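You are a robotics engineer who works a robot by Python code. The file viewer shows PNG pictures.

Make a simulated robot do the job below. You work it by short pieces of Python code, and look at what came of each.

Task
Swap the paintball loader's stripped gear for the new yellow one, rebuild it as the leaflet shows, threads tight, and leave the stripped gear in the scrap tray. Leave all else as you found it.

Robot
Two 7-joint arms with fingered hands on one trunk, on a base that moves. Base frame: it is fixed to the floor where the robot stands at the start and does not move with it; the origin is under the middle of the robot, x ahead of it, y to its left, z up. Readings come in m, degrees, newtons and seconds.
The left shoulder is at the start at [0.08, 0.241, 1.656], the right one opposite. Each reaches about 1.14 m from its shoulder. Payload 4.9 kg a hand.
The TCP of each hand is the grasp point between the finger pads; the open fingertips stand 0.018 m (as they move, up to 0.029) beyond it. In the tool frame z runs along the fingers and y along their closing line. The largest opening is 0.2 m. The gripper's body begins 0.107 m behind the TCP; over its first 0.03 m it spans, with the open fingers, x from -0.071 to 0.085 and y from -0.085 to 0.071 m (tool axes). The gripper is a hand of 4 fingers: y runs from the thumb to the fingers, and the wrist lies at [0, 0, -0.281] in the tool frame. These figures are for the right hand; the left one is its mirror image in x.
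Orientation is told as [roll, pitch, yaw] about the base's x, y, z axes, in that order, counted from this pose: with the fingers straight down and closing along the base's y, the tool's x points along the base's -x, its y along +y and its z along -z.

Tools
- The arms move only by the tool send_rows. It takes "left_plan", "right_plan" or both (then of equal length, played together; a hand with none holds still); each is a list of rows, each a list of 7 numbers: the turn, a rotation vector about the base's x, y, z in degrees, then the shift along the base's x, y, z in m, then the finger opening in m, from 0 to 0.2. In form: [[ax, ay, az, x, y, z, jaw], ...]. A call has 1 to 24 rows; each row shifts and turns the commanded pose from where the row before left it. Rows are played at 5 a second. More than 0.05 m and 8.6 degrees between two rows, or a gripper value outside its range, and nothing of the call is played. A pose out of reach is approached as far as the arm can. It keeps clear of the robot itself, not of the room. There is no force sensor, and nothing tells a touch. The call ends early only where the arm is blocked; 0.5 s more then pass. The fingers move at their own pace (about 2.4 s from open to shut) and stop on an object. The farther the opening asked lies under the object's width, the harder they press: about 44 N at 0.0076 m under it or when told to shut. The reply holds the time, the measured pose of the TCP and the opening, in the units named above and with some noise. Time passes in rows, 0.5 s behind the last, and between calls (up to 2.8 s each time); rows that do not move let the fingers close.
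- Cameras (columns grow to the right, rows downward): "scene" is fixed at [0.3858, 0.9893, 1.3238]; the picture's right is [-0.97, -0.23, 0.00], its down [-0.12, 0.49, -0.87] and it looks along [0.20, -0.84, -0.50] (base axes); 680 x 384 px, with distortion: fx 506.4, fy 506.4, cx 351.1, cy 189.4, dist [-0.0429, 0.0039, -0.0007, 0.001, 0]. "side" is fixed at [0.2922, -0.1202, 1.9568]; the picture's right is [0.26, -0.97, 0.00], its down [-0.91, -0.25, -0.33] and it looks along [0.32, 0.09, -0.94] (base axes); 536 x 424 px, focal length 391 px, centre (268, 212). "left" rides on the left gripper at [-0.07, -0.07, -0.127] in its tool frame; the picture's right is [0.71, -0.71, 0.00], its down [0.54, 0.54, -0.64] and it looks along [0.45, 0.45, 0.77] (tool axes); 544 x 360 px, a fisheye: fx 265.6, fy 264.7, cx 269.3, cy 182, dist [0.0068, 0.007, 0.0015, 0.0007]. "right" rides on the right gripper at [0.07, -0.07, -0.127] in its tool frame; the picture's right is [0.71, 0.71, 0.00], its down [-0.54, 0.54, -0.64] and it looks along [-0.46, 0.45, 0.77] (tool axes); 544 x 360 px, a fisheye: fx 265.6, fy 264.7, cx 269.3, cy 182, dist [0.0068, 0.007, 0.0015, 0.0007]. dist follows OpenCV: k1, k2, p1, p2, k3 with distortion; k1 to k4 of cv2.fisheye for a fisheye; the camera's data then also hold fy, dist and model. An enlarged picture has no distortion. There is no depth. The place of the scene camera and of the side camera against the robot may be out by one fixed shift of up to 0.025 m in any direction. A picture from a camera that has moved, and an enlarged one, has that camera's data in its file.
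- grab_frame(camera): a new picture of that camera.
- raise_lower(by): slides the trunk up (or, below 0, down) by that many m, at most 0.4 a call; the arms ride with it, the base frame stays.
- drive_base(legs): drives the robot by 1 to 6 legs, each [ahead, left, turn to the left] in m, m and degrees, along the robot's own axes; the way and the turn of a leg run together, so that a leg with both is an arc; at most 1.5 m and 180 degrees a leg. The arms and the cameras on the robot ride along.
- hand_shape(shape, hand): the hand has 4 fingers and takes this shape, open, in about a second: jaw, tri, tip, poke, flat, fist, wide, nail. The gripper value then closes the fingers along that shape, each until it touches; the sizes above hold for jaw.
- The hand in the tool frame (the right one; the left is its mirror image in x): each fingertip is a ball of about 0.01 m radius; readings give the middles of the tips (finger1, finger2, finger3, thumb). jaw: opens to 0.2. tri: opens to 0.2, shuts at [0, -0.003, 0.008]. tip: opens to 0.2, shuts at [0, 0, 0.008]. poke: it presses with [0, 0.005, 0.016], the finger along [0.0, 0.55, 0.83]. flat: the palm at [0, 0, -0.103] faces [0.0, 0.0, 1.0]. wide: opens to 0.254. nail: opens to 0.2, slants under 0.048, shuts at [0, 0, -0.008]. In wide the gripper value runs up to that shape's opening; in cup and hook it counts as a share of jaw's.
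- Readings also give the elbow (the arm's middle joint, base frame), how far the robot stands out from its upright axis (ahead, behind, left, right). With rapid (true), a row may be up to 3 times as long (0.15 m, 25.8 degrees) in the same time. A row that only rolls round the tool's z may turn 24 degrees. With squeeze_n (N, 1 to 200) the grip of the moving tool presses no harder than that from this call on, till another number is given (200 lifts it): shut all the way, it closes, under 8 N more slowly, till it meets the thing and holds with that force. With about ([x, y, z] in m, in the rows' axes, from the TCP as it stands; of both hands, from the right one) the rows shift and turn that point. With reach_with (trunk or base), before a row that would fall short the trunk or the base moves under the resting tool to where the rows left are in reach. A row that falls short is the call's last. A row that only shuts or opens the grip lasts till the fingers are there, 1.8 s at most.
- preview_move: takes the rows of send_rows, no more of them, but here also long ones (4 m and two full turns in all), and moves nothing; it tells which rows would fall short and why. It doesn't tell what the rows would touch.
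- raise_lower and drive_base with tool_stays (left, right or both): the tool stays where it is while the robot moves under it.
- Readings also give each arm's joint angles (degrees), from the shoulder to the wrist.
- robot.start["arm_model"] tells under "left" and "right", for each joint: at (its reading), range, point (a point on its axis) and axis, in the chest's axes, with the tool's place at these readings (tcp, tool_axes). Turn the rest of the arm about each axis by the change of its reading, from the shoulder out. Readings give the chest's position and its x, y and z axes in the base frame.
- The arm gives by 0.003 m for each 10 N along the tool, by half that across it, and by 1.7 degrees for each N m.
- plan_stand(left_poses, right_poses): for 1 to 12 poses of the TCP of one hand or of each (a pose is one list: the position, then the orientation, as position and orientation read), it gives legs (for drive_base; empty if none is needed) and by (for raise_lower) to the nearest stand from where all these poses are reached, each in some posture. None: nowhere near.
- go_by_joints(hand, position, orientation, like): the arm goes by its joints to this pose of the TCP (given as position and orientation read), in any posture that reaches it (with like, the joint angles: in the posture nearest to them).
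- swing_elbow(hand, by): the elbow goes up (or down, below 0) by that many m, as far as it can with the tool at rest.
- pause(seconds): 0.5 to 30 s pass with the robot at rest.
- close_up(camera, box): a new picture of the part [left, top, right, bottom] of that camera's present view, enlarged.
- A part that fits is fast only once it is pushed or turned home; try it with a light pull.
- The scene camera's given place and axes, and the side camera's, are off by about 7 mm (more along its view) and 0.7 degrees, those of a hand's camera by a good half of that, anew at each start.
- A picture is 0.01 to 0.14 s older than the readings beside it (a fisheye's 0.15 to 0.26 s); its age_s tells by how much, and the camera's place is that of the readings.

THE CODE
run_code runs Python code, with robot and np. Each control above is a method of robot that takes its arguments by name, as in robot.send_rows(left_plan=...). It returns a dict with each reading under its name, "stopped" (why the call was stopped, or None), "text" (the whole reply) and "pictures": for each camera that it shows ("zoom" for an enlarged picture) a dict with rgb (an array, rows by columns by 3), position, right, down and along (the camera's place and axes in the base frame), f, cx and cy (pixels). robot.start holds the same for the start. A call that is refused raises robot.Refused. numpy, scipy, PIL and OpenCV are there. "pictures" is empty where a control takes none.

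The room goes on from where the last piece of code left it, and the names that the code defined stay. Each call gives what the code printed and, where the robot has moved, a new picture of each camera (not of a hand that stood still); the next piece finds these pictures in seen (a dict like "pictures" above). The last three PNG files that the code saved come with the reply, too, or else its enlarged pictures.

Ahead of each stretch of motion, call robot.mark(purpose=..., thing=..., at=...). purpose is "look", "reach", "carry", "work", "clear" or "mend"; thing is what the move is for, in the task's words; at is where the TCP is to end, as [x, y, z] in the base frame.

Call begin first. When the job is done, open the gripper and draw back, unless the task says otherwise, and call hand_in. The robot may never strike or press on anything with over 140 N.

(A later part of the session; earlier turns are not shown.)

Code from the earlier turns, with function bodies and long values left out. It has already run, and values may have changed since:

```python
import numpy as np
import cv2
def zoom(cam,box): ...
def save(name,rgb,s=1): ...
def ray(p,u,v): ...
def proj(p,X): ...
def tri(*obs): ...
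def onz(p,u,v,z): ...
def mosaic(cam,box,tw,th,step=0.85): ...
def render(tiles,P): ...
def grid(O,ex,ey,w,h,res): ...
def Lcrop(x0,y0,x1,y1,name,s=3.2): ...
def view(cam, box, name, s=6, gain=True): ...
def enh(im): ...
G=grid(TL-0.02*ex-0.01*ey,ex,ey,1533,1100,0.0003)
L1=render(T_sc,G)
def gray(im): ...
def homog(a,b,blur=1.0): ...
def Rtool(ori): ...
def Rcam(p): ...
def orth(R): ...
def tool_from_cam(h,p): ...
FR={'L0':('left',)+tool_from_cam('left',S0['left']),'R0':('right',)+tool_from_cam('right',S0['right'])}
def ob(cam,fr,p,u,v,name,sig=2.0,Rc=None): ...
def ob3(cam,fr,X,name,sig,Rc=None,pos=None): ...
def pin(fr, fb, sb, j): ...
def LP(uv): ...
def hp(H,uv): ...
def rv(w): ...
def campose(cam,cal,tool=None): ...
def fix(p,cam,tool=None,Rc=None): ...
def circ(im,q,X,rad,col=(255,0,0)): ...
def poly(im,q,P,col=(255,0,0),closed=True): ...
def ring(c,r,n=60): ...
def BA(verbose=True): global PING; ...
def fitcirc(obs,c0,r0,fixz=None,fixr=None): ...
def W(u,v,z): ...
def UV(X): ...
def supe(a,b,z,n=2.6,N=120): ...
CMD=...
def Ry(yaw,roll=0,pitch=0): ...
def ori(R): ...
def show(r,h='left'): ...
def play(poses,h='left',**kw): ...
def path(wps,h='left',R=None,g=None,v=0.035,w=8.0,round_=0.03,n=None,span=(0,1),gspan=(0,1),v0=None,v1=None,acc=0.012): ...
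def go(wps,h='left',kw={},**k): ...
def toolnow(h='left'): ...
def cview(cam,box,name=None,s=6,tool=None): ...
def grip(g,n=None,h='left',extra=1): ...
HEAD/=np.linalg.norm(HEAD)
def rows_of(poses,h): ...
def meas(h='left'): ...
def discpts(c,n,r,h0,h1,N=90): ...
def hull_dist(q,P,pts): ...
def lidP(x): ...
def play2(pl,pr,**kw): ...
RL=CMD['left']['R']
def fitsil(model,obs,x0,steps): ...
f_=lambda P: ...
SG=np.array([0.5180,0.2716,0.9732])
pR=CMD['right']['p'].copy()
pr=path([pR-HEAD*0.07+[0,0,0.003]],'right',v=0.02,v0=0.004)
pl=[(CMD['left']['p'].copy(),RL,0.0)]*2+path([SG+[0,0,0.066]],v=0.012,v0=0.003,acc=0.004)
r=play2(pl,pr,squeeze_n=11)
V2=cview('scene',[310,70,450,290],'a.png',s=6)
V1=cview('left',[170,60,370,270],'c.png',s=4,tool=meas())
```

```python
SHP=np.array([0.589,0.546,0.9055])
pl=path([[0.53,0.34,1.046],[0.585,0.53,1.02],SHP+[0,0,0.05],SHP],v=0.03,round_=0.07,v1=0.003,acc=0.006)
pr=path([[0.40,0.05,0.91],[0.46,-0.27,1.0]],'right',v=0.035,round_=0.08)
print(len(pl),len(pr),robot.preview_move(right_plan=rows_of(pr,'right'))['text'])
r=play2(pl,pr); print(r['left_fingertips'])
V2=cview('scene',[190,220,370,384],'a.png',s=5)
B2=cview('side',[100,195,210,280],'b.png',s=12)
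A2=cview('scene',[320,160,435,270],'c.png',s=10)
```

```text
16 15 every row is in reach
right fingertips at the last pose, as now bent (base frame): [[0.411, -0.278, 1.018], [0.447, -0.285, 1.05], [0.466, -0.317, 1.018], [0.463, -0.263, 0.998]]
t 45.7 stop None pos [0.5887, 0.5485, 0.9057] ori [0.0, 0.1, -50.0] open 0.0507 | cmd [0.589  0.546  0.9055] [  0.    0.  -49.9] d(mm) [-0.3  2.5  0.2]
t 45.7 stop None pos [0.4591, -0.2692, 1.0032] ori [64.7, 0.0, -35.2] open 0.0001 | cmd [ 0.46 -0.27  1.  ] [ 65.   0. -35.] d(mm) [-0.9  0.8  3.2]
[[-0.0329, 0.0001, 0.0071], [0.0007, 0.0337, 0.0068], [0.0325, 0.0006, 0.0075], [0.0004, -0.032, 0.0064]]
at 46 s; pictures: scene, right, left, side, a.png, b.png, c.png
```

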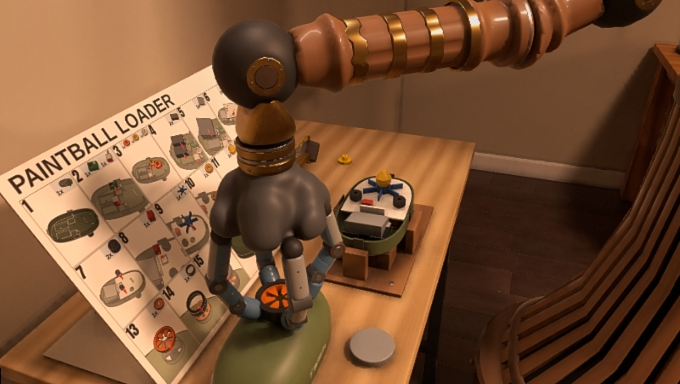

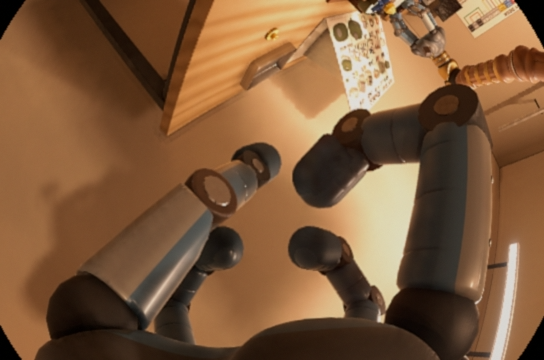

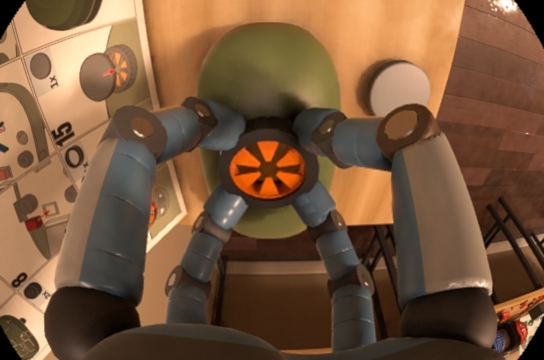

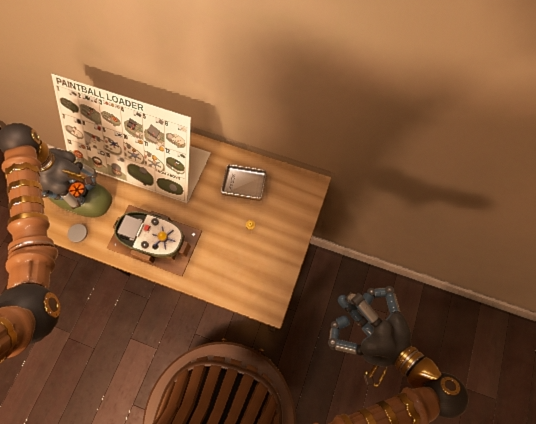

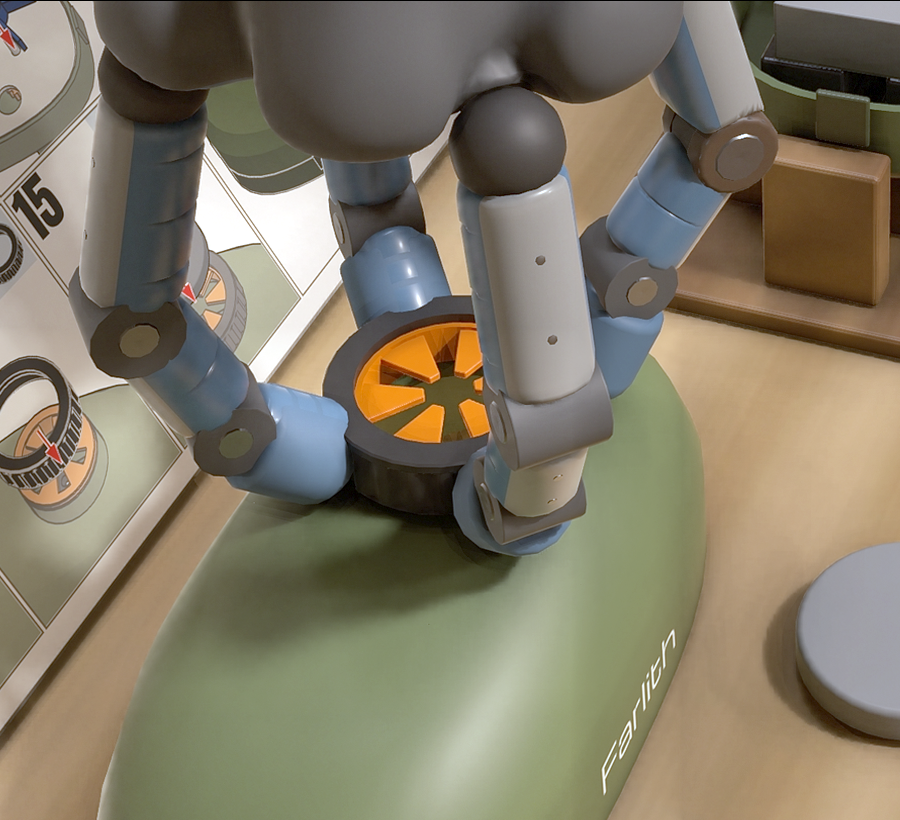

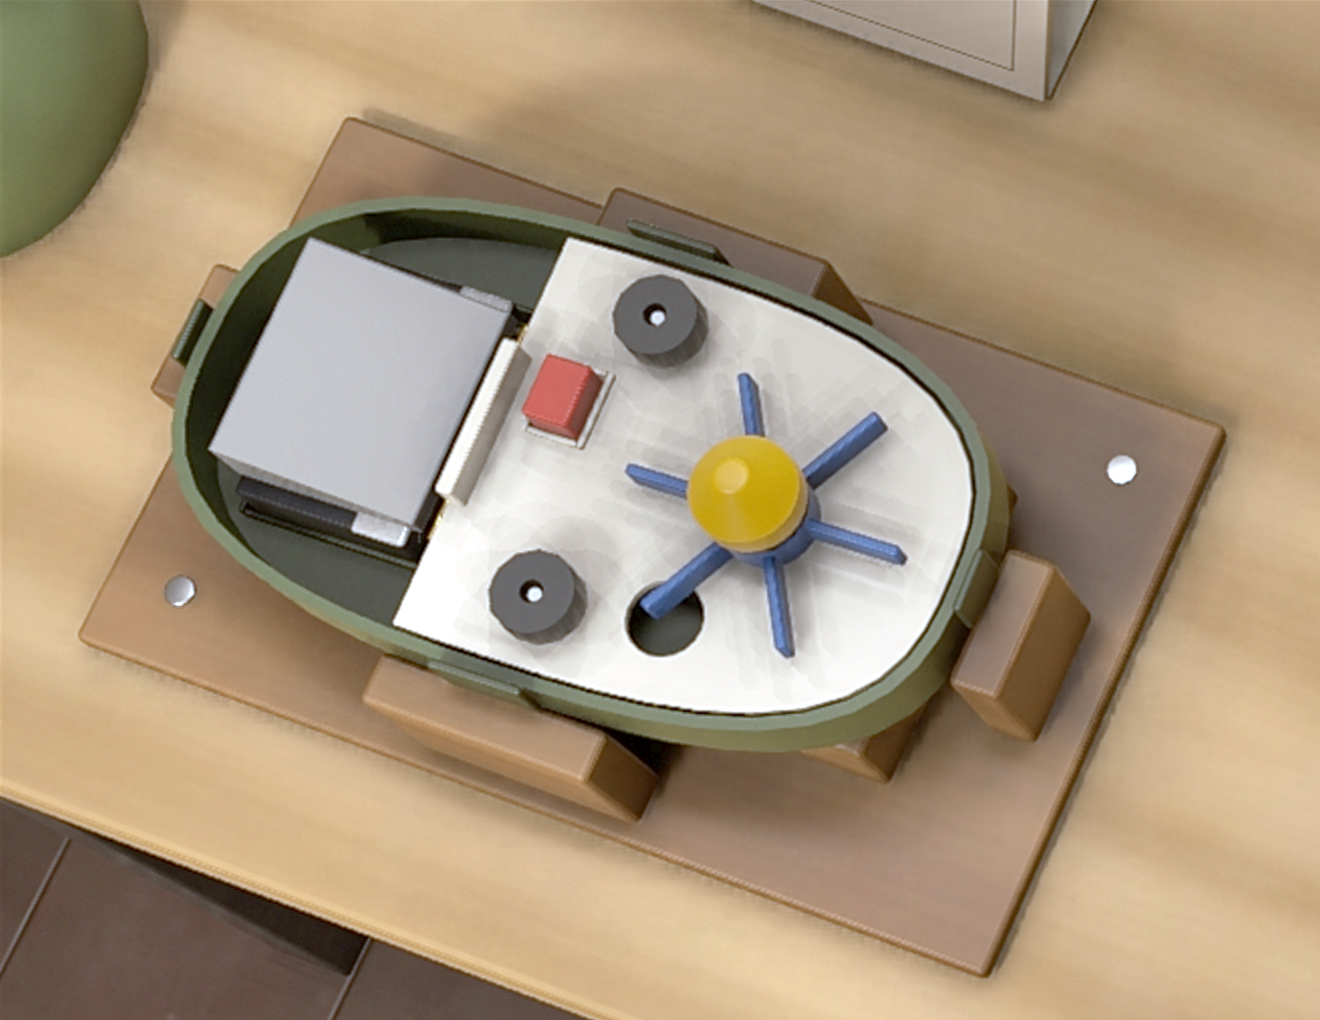

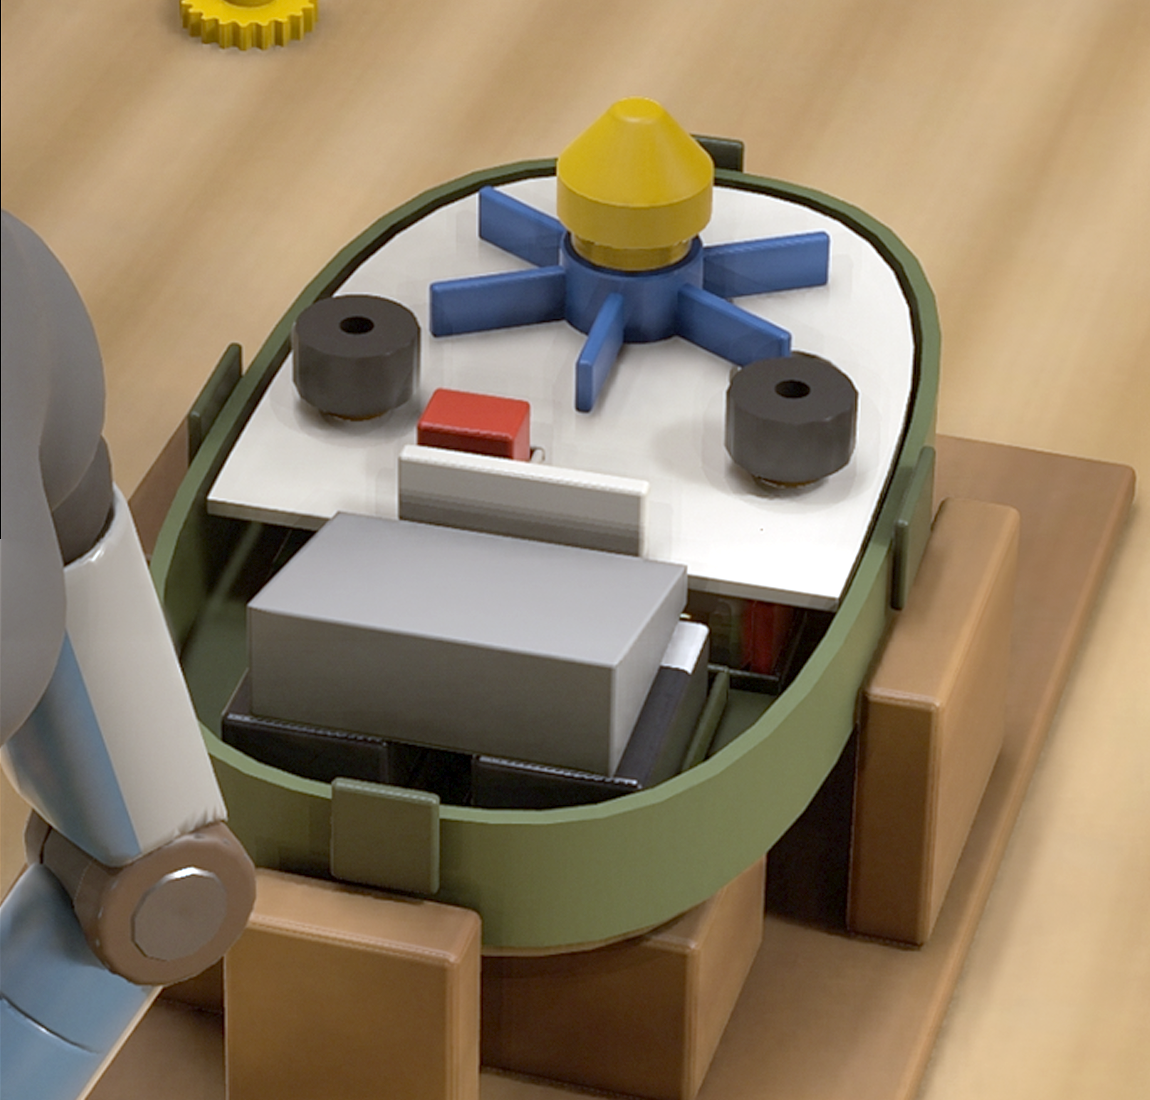

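```python
def T2(a,b,name):
    X,e=tri((A2,*a),(B2,*b)); print(name,X,'uv',UV(X),e); return X
CONE=T2((637,109),(731,473),'cone top')
NUT1=T2((357,325),(655,314),'nut far'); NUT2=T2((792,389),(533,592),'nut near')
T2((207,497),(567,238),'plate corner far'); T2((838,599),(394,624),'plate corner near')
T2((400,457),(505,339),'rib far-rear'); T2((644,492),(438,493),'rib near-rear'); T2((650,483),(450,498),'rib near-front')
T2((417,425),(549,354),'red a'); T2((514,434),(523,409),'red b'); T2((530,401),(559,422),'red c'); T2((436,389),(587,366),'red d')
T2((247,606),(309,238),'ramp a'); T2((612,667),(210,449),'ramp b'); T2((686,566),(418,528),'ramp c'); T2((338,512),(513,303),'ramp d')
for a,b in [((582,361),(629,469)),((431,286),(743,375)),((484,188),(876,416)),((829,234),(786,652)),((789,335),(646,605))]: T2(a,b,'blade')
T2((385,786),(190,327),'rear tab top')
for nm,X,rr,zs in [('cone',CONE,0.0127,[0.005,0.0135,0.021]),('nut',NUT1,0.0105,[0,0.012])]: pass
im=enh(A2['rgb'])
for dz,rr in[(0.0135,0.0135),(0.0215,0.0135),(0.0255,0.0095),(0.029,0.012),(0.041,0.012)]: poly(im,A2,ring(CONE-[0,0,dz],rr))
for N_ in(NUT1,NUT2):
    for dz,rr in[(0.001,0.0105),(0.012,0.0105),(0.016,0.007)]: poly(im,A2,ring(N_-[0,0,dz],rr))
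save('a.png',im[60:620,230:920],2)
save('b.png',enh(A2['rgb'])[60:620,230:920],2)
```

```text
cone top [0.5172 0.2481 0.9279] uv [0.0494 0.0025 0.9279] [0.0004, 0.0004]
nut far [0.555  0.2879 0.9042] uv [0.0066 0.0368 0.9042] [0.0001, 0.0001]
nut near [0.4833 0.2914 0.904 ] uv [ 0.0092 -0.035   0.904 ] [0.0, 0.0]
plate corner far [0.5716 0.3213 0.8894] uv [-0.0281  0.0505  0.8894] [0.0, 0.0]
plate corner near [0.47   0.3264 0.8887] uv [-0.0245 -0.0511  0.8887] [0.0, 0.0]
rib far-rear [0.5404 0.3215 0.9014] uv [-0.0256  0.0194  0.9014] [0.0002, 0.0002]
rib near-rear [0.501  0.3229 0.9014] uv [-0.0237 -0.02    0.9014] [0.0003, 0.0003]
rib near-front [0.5006 0.3198 0.9012] uv [-0.0206 -0.0201  0.9012] [0.0003, 0.0003]
red a [0.54   0.3103 0.9006] uv [-0.0144  0.0199  0.9006] [0.0, 0.0]
red b [0.5247 0.3108 0.9016] uv [-0.0137  0.0047  0.9016] [0.0005, 0.0005]
red c [0.524  0.3012 0.9021] uv [-0.004   0.0047  0.9021] [0.0004, 0.0004]
red d [0.5392 0.3001 0.9014] uv [-0.0042  0.02    0.9014] [0.0001, 0.0001]
ramp a [0.5514 0.3744 0.906 ] uv [-0.0793  0.0259  0.906 ] [0.0001, 0.0001]
ramp b [0.4962 0.3773 0.9057] uv [-0.0775 -0.0294  0.9057] [0.0002, 0.0002]
ramp c [0.4933 0.3281 0.8923] uv [-0.0282 -0.0281  0.8923] [0.0003, 0.0003]
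ramp d [0.5503 0.3262 0.8931] uv [-0.0311  0.0289  0.8931] [0.0013, 0.0013]
blade [0.5186 0.2822 0.899 ] uv [0.0153 0.001  0.899 ] [0.0002, 0.0002]
blade [0.5476 0.2641 0.899 ] uv [0.0309 0.0314 0.899 ] [0.0002, 0.0002]
blade [0.5459 0.2298 0.8994] uv [0.0653 0.0327 0.8994] [0.0001, 0.0001]
blade [0.486  0.2309 0.8987] uv [ 0.0693 -0.0271  0.8987] [0.0001, 0.0001]
blade [0.4877 0.2664 0.8991] uv [ 0.0337 -0.0284  0.8991] [0.0003, 0.0003]
rear tab top [0.5252 0.3987 0.8949] uv [-0.1013 -0.0023  0.8949] [0.0001, 0.0001]
at 46 s; pictures: a.png, b.png
```

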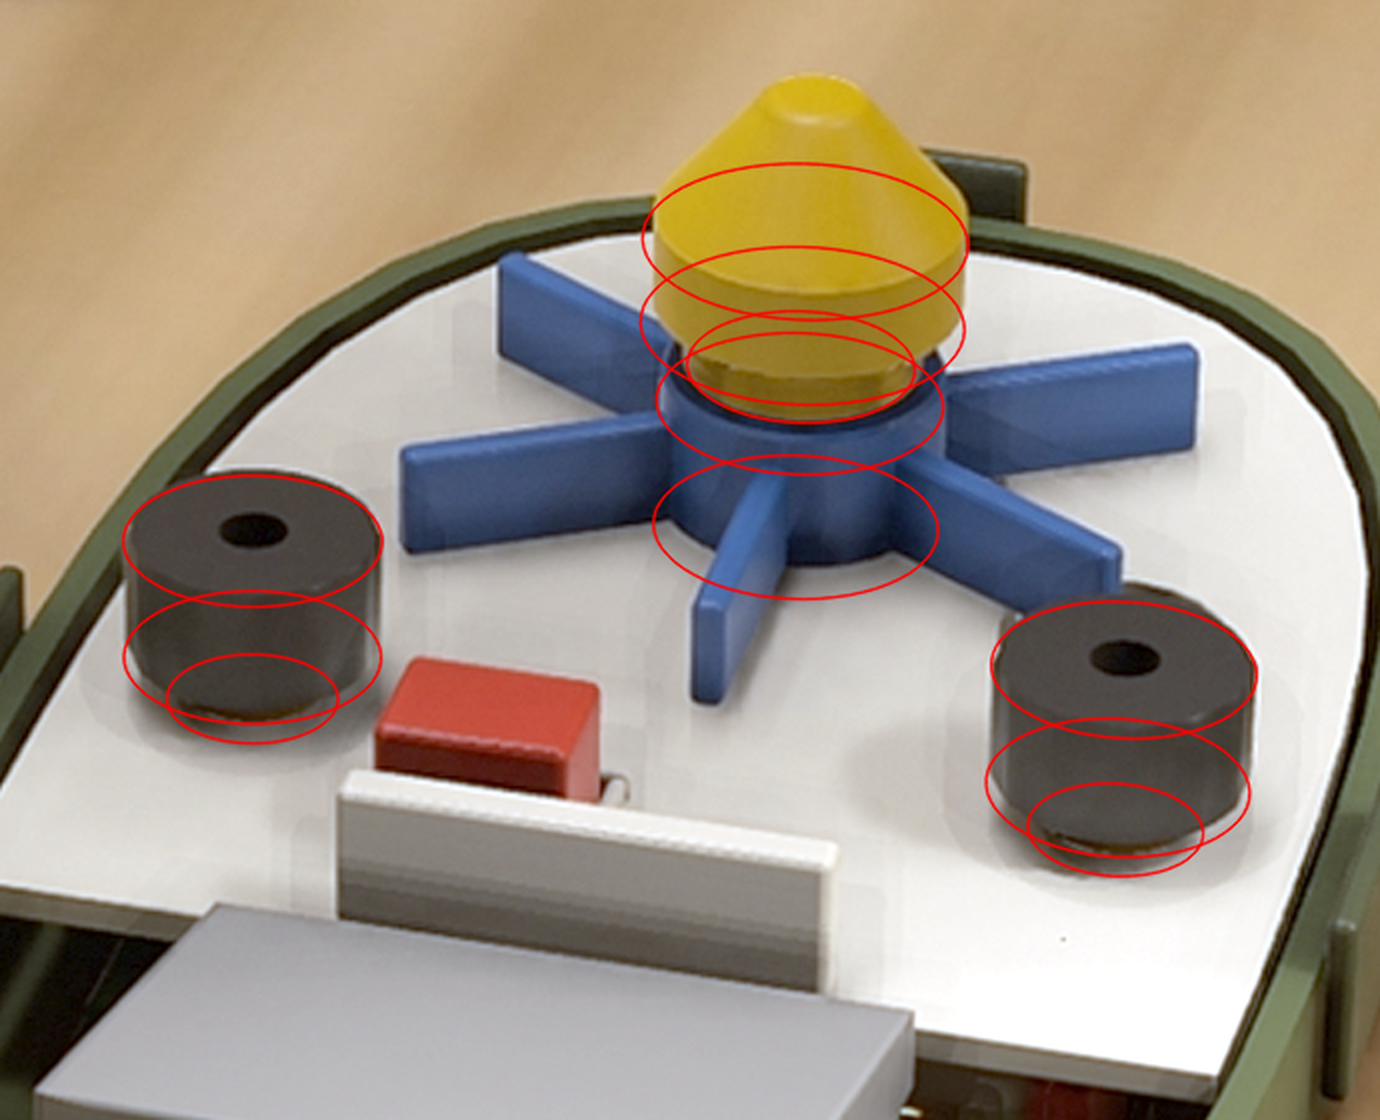

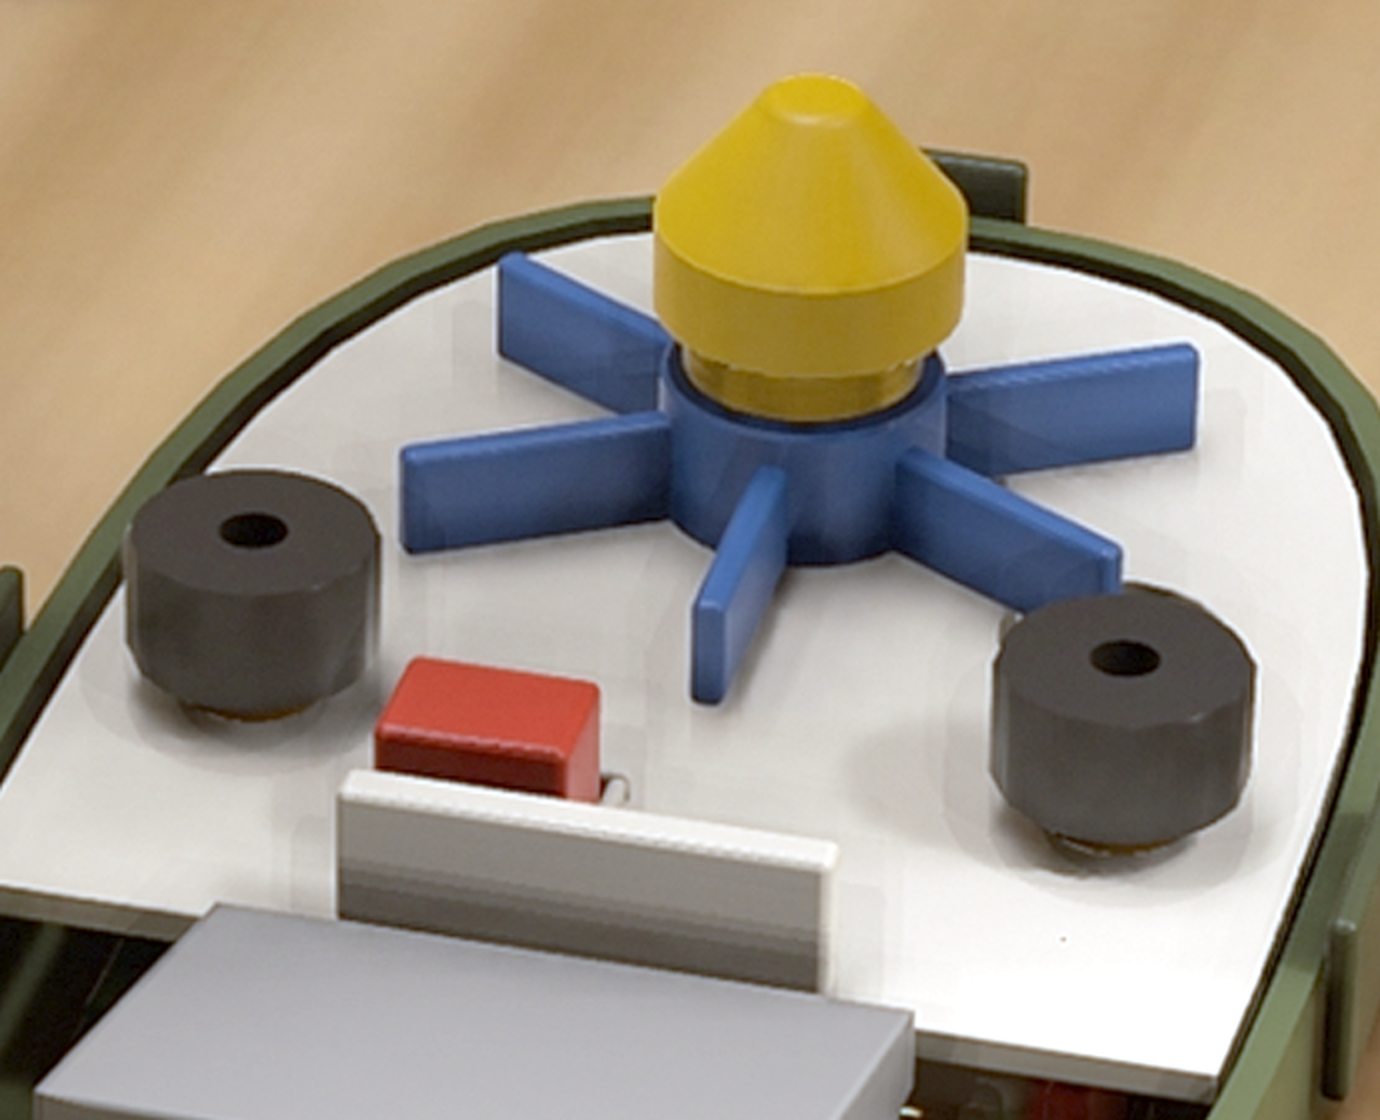

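```python
SHELL_PUT=dict(CMD['left'])
BIAS=np.array([-0.0005,0.0018,0.0002])
robot.mark(purpose='clear',thing='top shell',at=[0.589,0.546,0.95])
r=grip(0.076,extra=0)
CONEC=np.array([0.5168,0.2481,0])
robot.mark(purpose='reach',thing='cone',at=[0.517,0.248,0.9205])
pl=path([SHP+[0,0,0.07],[0.53,0.33,0.99],CONEC-BIAS+[0,0,0.975],CONEC-BIAS+[0,0,0.948]],R=Ry(-225),g=0.042,v=0.03,w=17,span=(0.2,0.9),gspan=(0.25,0.7),round_=0.04)
print(len(pl),ori(pl[len(pl)//2][1]))
print(robot.preview_move(left_plan=rows_of(pl,'left'))['text'])
r=play(pl,rapid=True); print(r['text'])
V1=cview('left',[150,40,390,260],'a.png',s=5,tool=meas())
V2=cview('scene',[320,110,450,260],'b.png',s=7)
```

```text
t 47.2 stop None pos [0.5887, 0.5482, 0.9059] ori [0.0, 0.1, -50.0] open 0.0758 | cmd [0.589  0.546  0.9055] [  0.    0.  -49.9] d(mm) [-0.3  2.2  0.4]
[[-0.0469, 0.0003, 0.0081], [-0.0007, 0.0467, 0.0079], [0.0468, -0.0001, 0.0082], [-0.0003, -0.0476, 0.0079]]
15 [   0.        0.     -133.2652]
every row is in reach
left fingertips at the last pose, as now bent (base frame): [[0.483, 0.282, 0.94], [0.483, 0.215, 0.94], [0.55, 0.215, 0.94], [0.55, 0.282, 0.94]]
t 50.6 stop None pos [0.5164, 0.2464, 0.9461] ori [0.0, -0.2, 135.2] open 0.041 | cmd [0.5173 0.2463 0.9478] [  0.   0. 135.] d(mm) [-0.9  0.1 -1.7]
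time_s: 50.6
left_position: [0.5164, 0.2464, 0.9461]
left_orientation: [0.0, -0.2, 135.2]
left_opening: 0.041
left_shape: jaw
left_fingertips: [[-0.0314, 0.0003, 0.0084], [-0.0005, 0.0304, 0.008], [0.0315, -0.0001, 0.0088], [-0.0003, -0.0305, 0.0076]]
left_joint angles: [10.6, -2.7, -9.5, 101.4, -0.7, -98.8, -136.2]
left_elbow: [0.0998, 0.2377, 1.2067]
right_position: [0.4584, -0.2698, 1.0028]
right_orientation: [64.7, 0.0, -35.2]
right_opening: 0.0001
right_shape: poke
right_fingertips: [[0.0339, -0.0008, -0.0386], [-0.0001, 0.0348, -0.0389], [-0.0339, -0.0003, -0.039], [-0.0001, 0.0002, 0.0081]]
right_joint angles: [81.3, -17.1, -24.7, 97.9, 54.0, -105.6, -106.7]
right_elbow: [0.0824, -0.1423, 1.2165]
left joints allow a turn about the tool's z of: [30.0, -310.0]
trunk travel left (down, up): [-0.674, 0.166]
robot x, y, heading: [-0.0003, -0.0005, -0.1]
stands out: [0.59, 0.3, 0.375, 0.538]
chest position: [0.0053, 0.0009, 1.6562]
chest axes: [[1.0, 0.0, -0.0022], [0.0, 1.0, 0.0], [0.0022, 0.0, 1.0]]
at 51 s; pictures: scene, left, side, a.png, b.png
```

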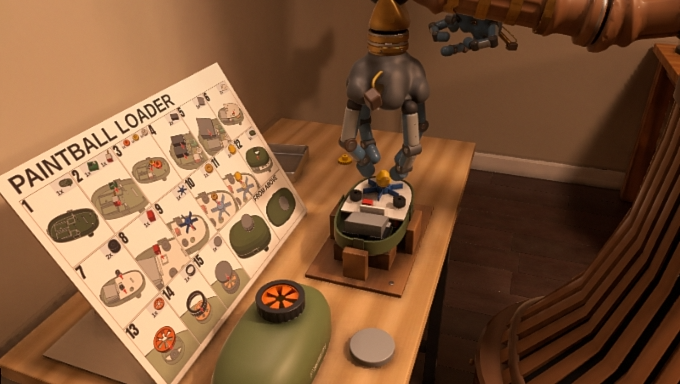

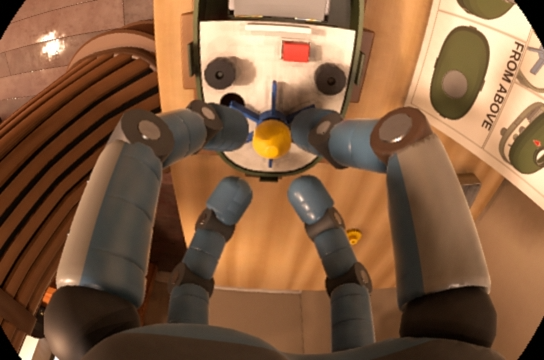

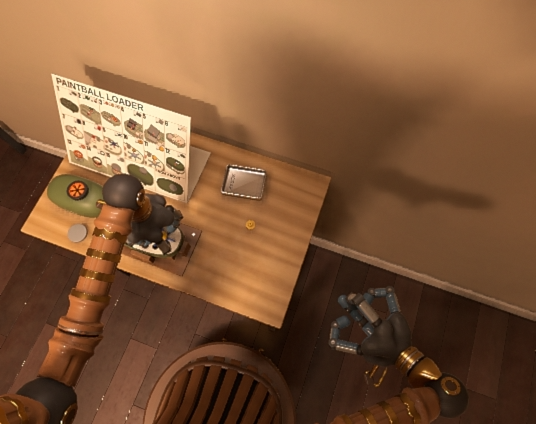

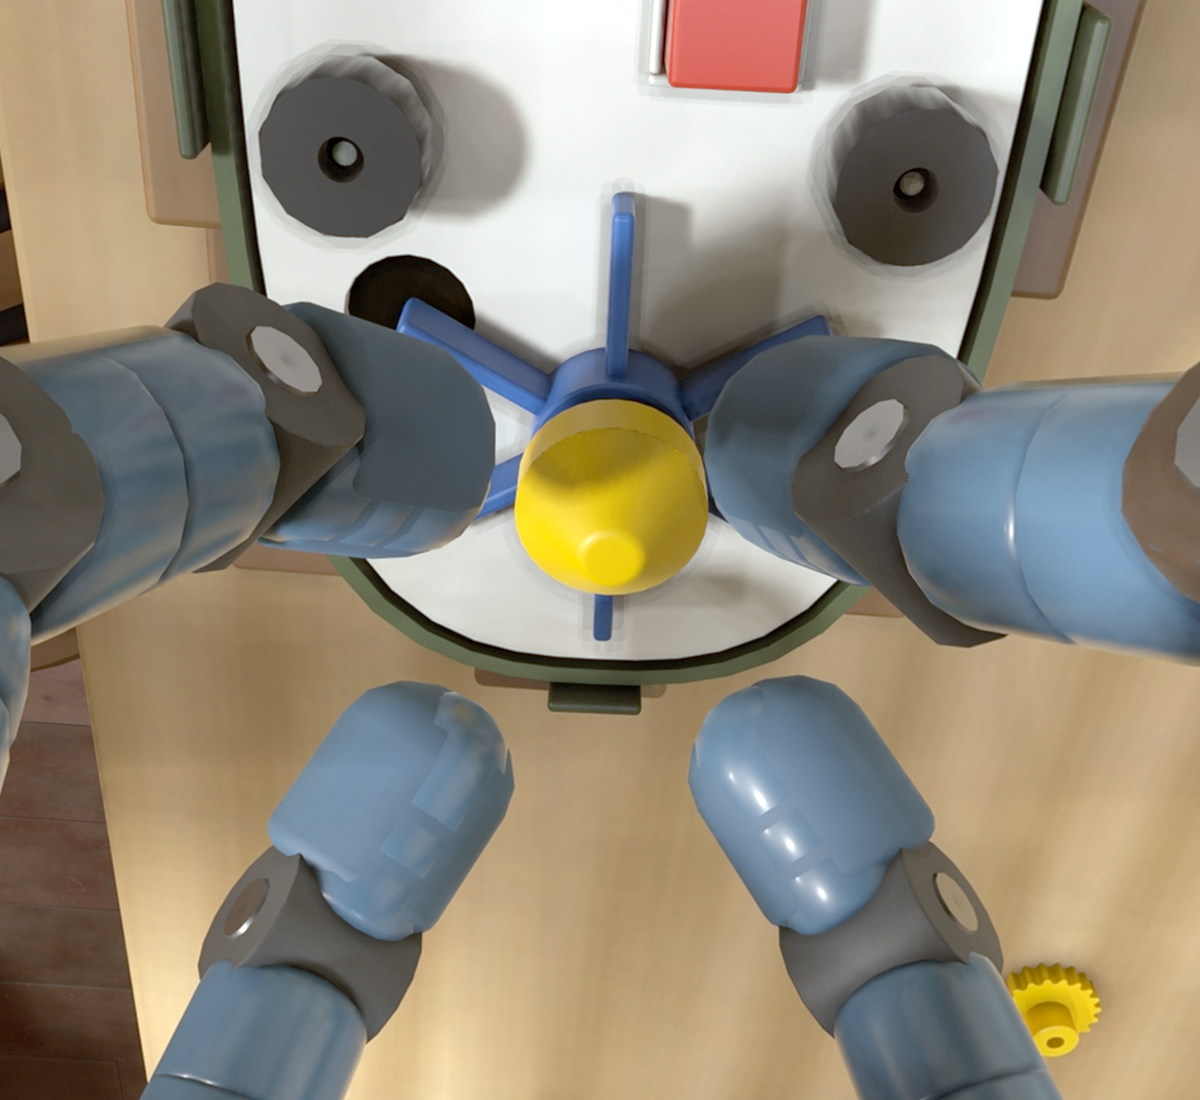

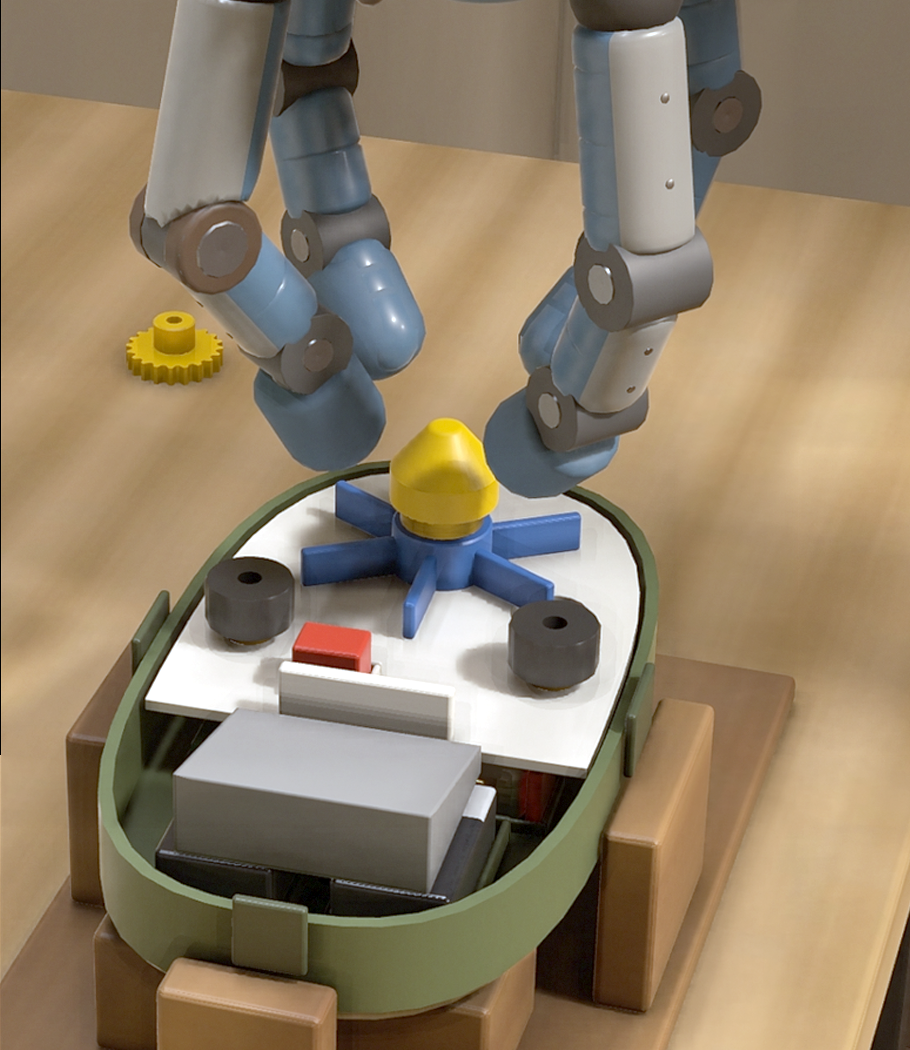

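```python
FR['L2']=('left',)+meas(); FSIG=(0.0005,np.radians(0.1))
for nm,a,b,c in [('cone0',(637,108),(731,473),(610,553)),('nutF0',(357,325),(655,314),(915,191)),('nutN0',(792,389),(533,592),(341,161))]:
    ob('scene',None,A2['raw'],*a,nm,3); ob('side',None,B2['raw'],*b,nm,3); ob('left','L2',V1['raw'],*c,nm,2,V1['Rc'])
ob('left','L2',V1['raw'],1056,1042,'gear0',2,V1['Rc'])
T_le1=mosaic('left',[380,0,544,200],91,60); P1=robot.grab_frame(camera='left')['pictures']['left']
L4=render(T_le1,G); H14,p14=homog(L1,L4); Rc1=orth(Rcam(P1))
for i,uv in enumerate([(100,130),(750,130),(1400,130),(100,600),(750,600),(1300,650),(100,980),(800,900),(1300,900)]):
    if i in(5,8): ob3('left','L2',LP(hp(H14,uv)),'leaf%d'%i,0.0005,Rc1,P1['position'])
fr=BA(); print(fr['L2'][0],ori(fr['L2'][1]),meas()[0])
V1=fix(V1['raw'],'left',fr['L2'],V1['Rc']); A2=fix(A2['raw'],'scene'); B2=fix(B2['raw'],'side'); V2=fix(V2['raw'],'scene')
print(fitcirc([(V1,[(515,510),(535,563),(570,587),(610,595),(660,583),(695,550),(708,512),(570,437),(615,428),(665,440)]),(A2,[(557,170),(570,191),(600,203),(640,207),(685,200),(713,175)])],[0.517,0.248,0.917],0.013))
```

```text
397 153 [0.3837 0.5151] [755.6638 547.4409] [1441.605  1017.6436]
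scene [  8.9816 -11.8531  -3.2321] [-0.1033 -0.274   0.1647] sd [1.2971 1.3482 1.3346]
side [ 5.1525 -0.4671 11.8225] [ 0.2739 -0.0813  0.1373] sd [2.0277 2.0377 1.2091]
left [2.5289 3.0001 6.108 ] [-0.1229 -0.0527  0.0262] sd [0.2926 0.2566 0.4697]
right [1.0254 2.4861 3.4355] [-0.067  -0.0487  0.2185] sd [0.4126 0.2853 0.5186]
pin geometry [ 0.1066  0.0101 -0.0188  0.0927  0.0111 -0.0581  0.0114]
rms 0.7114485325874506
c++ [0.6043 0.4149 0.8264]
c-+ [0.4563 0.4272 0.8267]
c-- [0.4348 0.18   0.8267]
cone0 [0.5173 0.2491 0.9275]
gear0 [0.6403 0.0297 0.836 ]
nutF0 [0.5553 0.288  0.9038]
nutN0 [0.4838 0.2915 0.9035]
screw1 [0.4742 0.4065 0.8287]
screw2 [0.5654 0.1884 0.8275]
t+- [ 0.8631 -0.1773  0.8203]
t-+ [0.4414 0.7089 0.8191]
[0.5161 0.2461 0.9464] [  0.0067  -0.2375 135.086 ] [0.5164 0.2464 0.9461]
(array([0.5175, 0.2477, 0.9156, 0.013 ]), 0.0001)
at 51 s; pictures: 553_zoom.png, 554_zoom.png, 555_zoom.png
```

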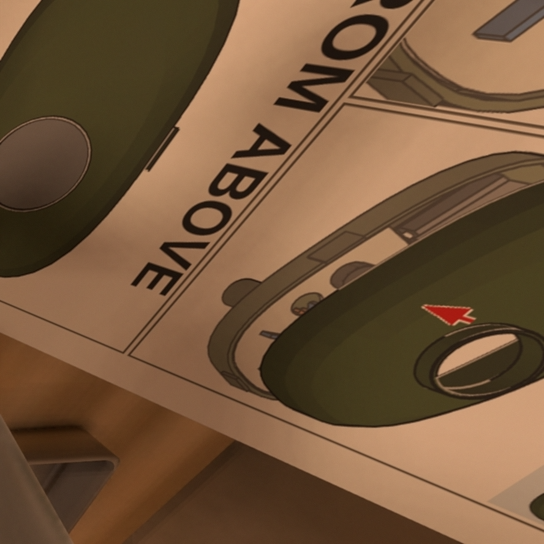

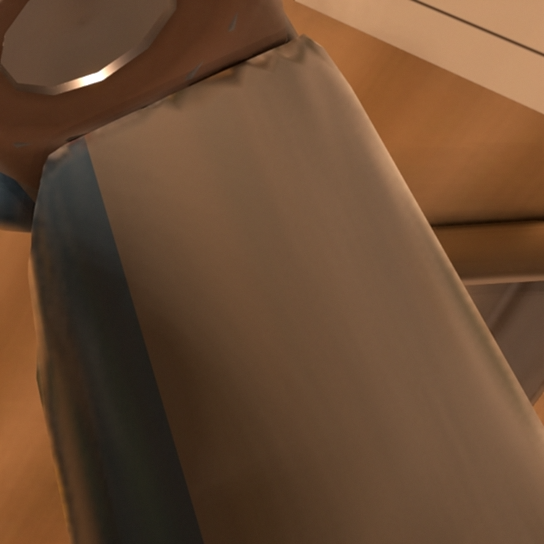

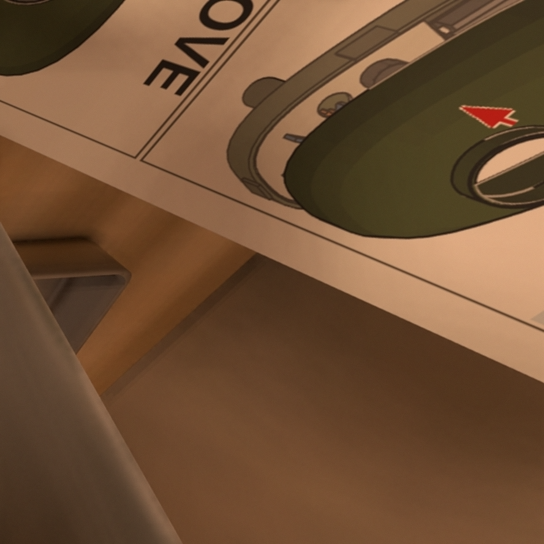

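```python
CG=np.array([0.5186,0.2482,0.9216])
r=go([CG+[0,0,0.012],CG],v=0.01,v1=0.003,g=0.038,round_=0.008)
r=grip(0.0,10)
V1=cview('left',[200,90,340,220],'a.png',s=6,tool=meas())
def spin(deg,dz=0.0,step=22,h='left',first=10):
    p0,Ra,g=CMD[h]['p'].copy(),CMD[h]['R'],CMD[h]['g']
    n=int(np.ceil((abs(deg)-first)/step))+1
    a=np.r_[first,first+(abs(deg)-first)*np.arange(1,n)/(n-1)]*np.sign(deg) if abs(deg)>first else np.array([deg])
    ax=-Ra[:,2]
    return [(p0+np.array([0,0,dz*x/deg]),rv(ax*np.radians(x))@Ra,g) for x in a]
robot.mark(purpose='work',thing='cone: unscrew it',at=[0.5175,0.248,0.923])
try:
    r=play(spin(100,0.0007))
except robot.Refused as e:
    print('refused',e); r=play(spin(100,0.0007),rapid=True)
print(r['left_fingertips'])
V1b=cview('left',[200,90,340,220],'b.png',s=6,tool=meas())
V2=cview('scene',[340,140,430,230],'c.png',s=10)
```

```text
t 51.6 stop None pos [0.5185, 0.2502, 0.9215] ori [0.0, -0.2, 135.3] open 0.0377 | cmd [0.5186 0.2482 0.9216] [  0.   0. 135.] d(mm) [-0.1  2.  -0.1]
t 53.9 stop None pos [0.5179, 0.2497, 0.9206] ori [0.0, -0.1, 135.3] open 0.0207 | cmd [0.5186 0.2482 0.9216] [  0.   0. 135.] d(mm) [-0.7  1.5 -1. ]
[[-0.0196, -0.0002, 0.0083], [-0.0007, 0.0209, 0.0083], [0.0201, 0.0003, 0.0088], [0.0002, -0.019, 0.007]]
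t 55.6 stop None pos [0.5191, 0.2481, 0.9206] ori [0.0, 0.0, -125.4] open 0.0201 | cmd [0.5186 0.2482 0.9223] [   0.    0. -125.] d(mm) [ 0.5 -0.1 -1.7]
[[-0.0176, 0.0043, 0.0071], [0.0041, 0.0181, 0.0074], [0.019, 0.0063, 0.0075], [-0.0003, -0.0211, 0.0086]]
at 56 s; pictures: scene, left, side, a.png, b.png, c.png
```

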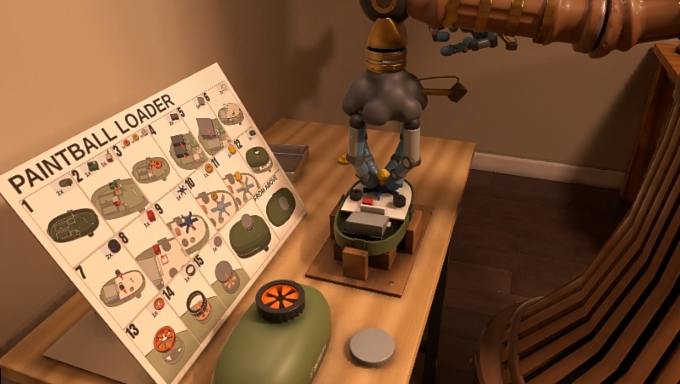

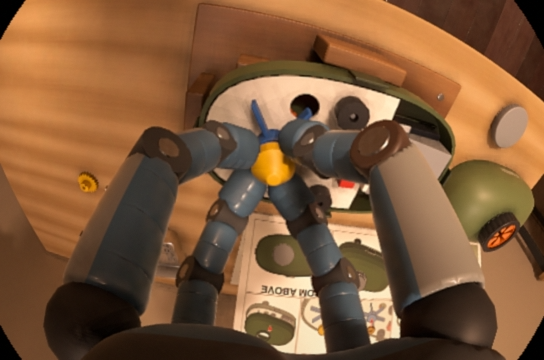

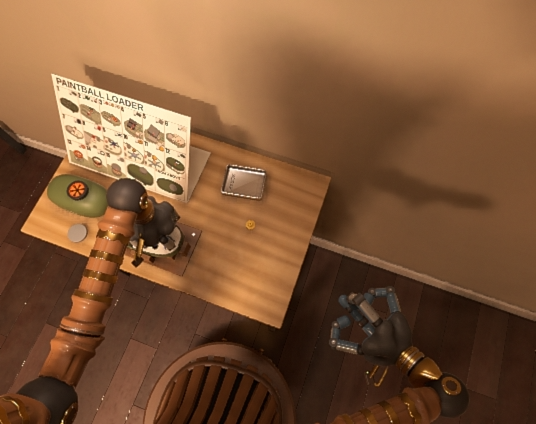

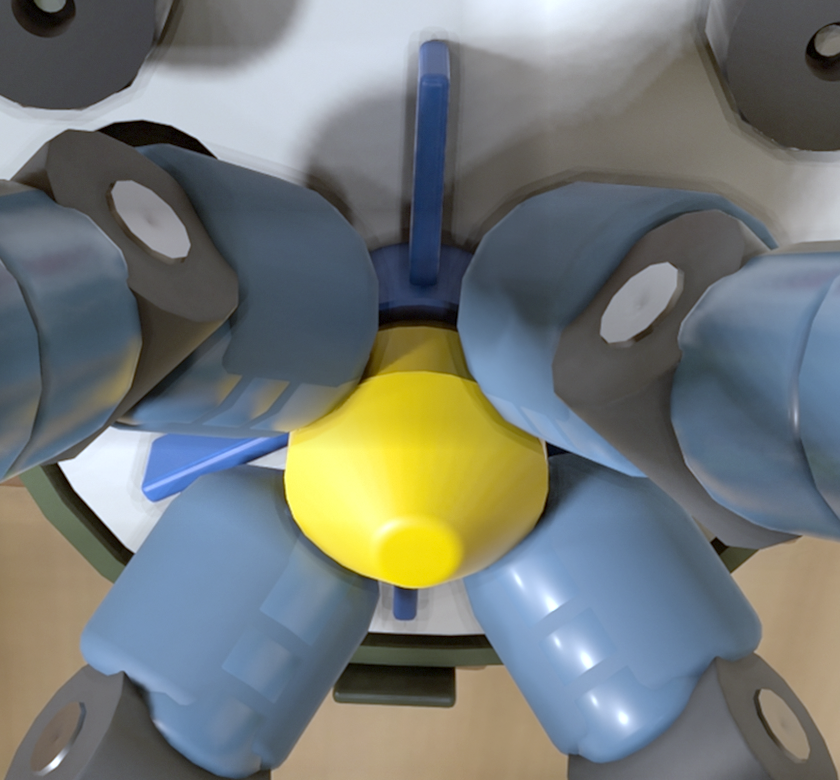

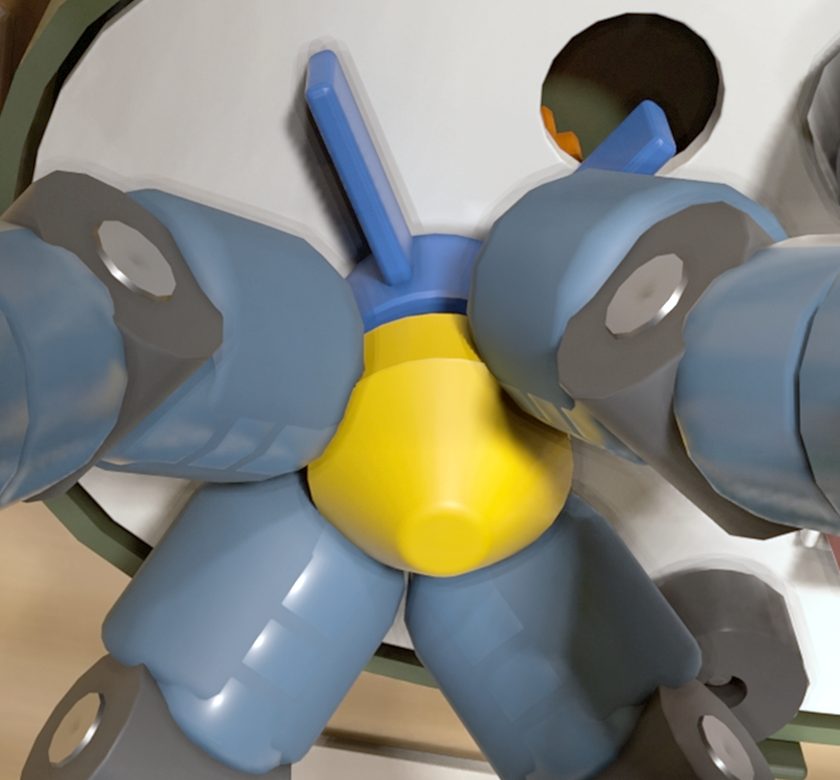

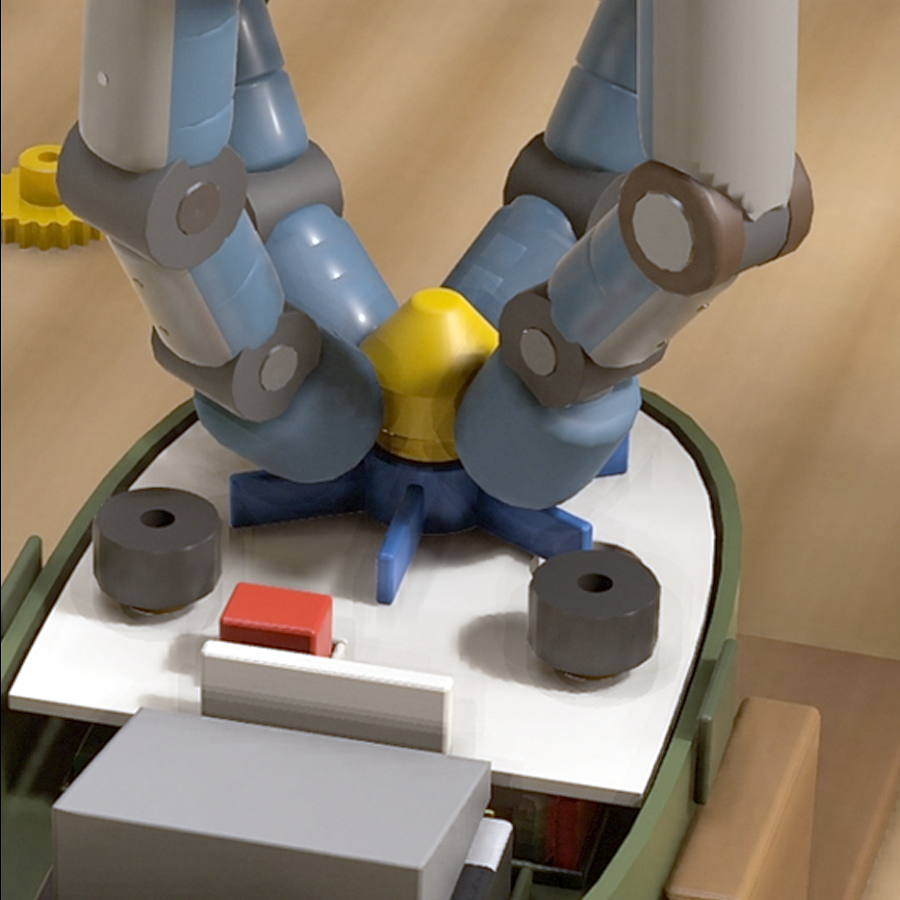

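```python
def track(qa,uv,qb,half=22,search=40,guess=None):
    """find patch of qa at uv in qb (same fixed camera and scale, or guess)"""
    o,d=ray(qa,*uv); g=proj(qb,qb['position']+d) if guess is None else np.array(guess,float)
    s=qb['f']/qa['f']; a=cv2.getRectSubPix(qa['rgb'],(int(2*half/s)*1+1,)*2,tuple(map(float,uv))).astype(np.float32)
    a=cv2.resize(a,(2*half+1,)*2,interpolation=cv2.INTER_CUBIC) if abs(s-1)>1e-3 else a
    b=cv2.getRectSubPix(qb['rgb'],(2*(half+search)+1,)*2,tuple(map(float,g))).astype(np.float32)
    def gr(x):
        x=cv2.GaussianBlur(np.log(x+12),(0,0),1.2); return np.concatenate([cv2.Sobel(x,cv2.CV_32F,1,0).mean(2)[...,None],cv2.Sobel(x,cv2.CV_32F,0,1).mean(2)[...,None],0*x[...,:1]],2)
    m=cv2.matchTemplate(gr(b),gr(a),cv2.TM_CCORR_NORMED); _,mx,_,(x,y)=cv2.minMaxLoc(m)
    dx=dy=0
    if 0<x<m.shape[1]-1: dx=0.5*(m[y,x-1]-m[y,x+1])/(m[y,x-1]-2*m[y,x]+m[y,x+1])
    if 0<y<m.shape[0]-1: dy=0.5*(m[y-1,x]-m[y+1,x])/(m[y-1,x]-2*m[y,x]+m[y+1,x])
    sh=np.array([x+dx-search,y+dy-search]); return g+sh,sh,round(mx,2)
V2=cview('scene',[320,160,435,270],'c.png',s=10)
for nm,uv in [('cone top',(637,109)),('nutF',(357,325)),('nutN',(792,389)),('blade',(583,405)),('blade2',(435,330)),('plate',(207,500)),('plate2',(838,602)),('ramp',(612,667)),('ramp2',(247,606)),('tab',(435,800))]:
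    print(nm,track(A2,uv,V2)[1:])
Vc=cview('left',[240,130,305,195],'a.png',s=12,tool=meas())
```

```text
cone top (array([-25.7173,   9.0444], dtype=float32), 0.31)
nutF (array([ 0.9288, -5.9601], dtype=float32), 0.94)
nutN (array([ 2.5936, -5.7346], dtype=float32), 0.95)
blade (array([ 0.9594, -6.9132], dtype=float32), 0.77)
blade2 (array([ 0.3058, -8.626 ], dtype=float32), 0.79)
plate (array([ 1.6459, -3.9252], dtype=float32), 0.95)
plate2 (array([ 3.8426, -3.4153], dtype=float32), 0.97)
ramp (array([6.5602, 2.1602], dtype=float32), 0.98)
ramp2 (array([4.6716, 1.6844], dtype=float32), 0.9)
tab (array([7.492 , 3.5121], dtype=float32), 0.95)
at 56 s; pictures: c.png, a.png
```

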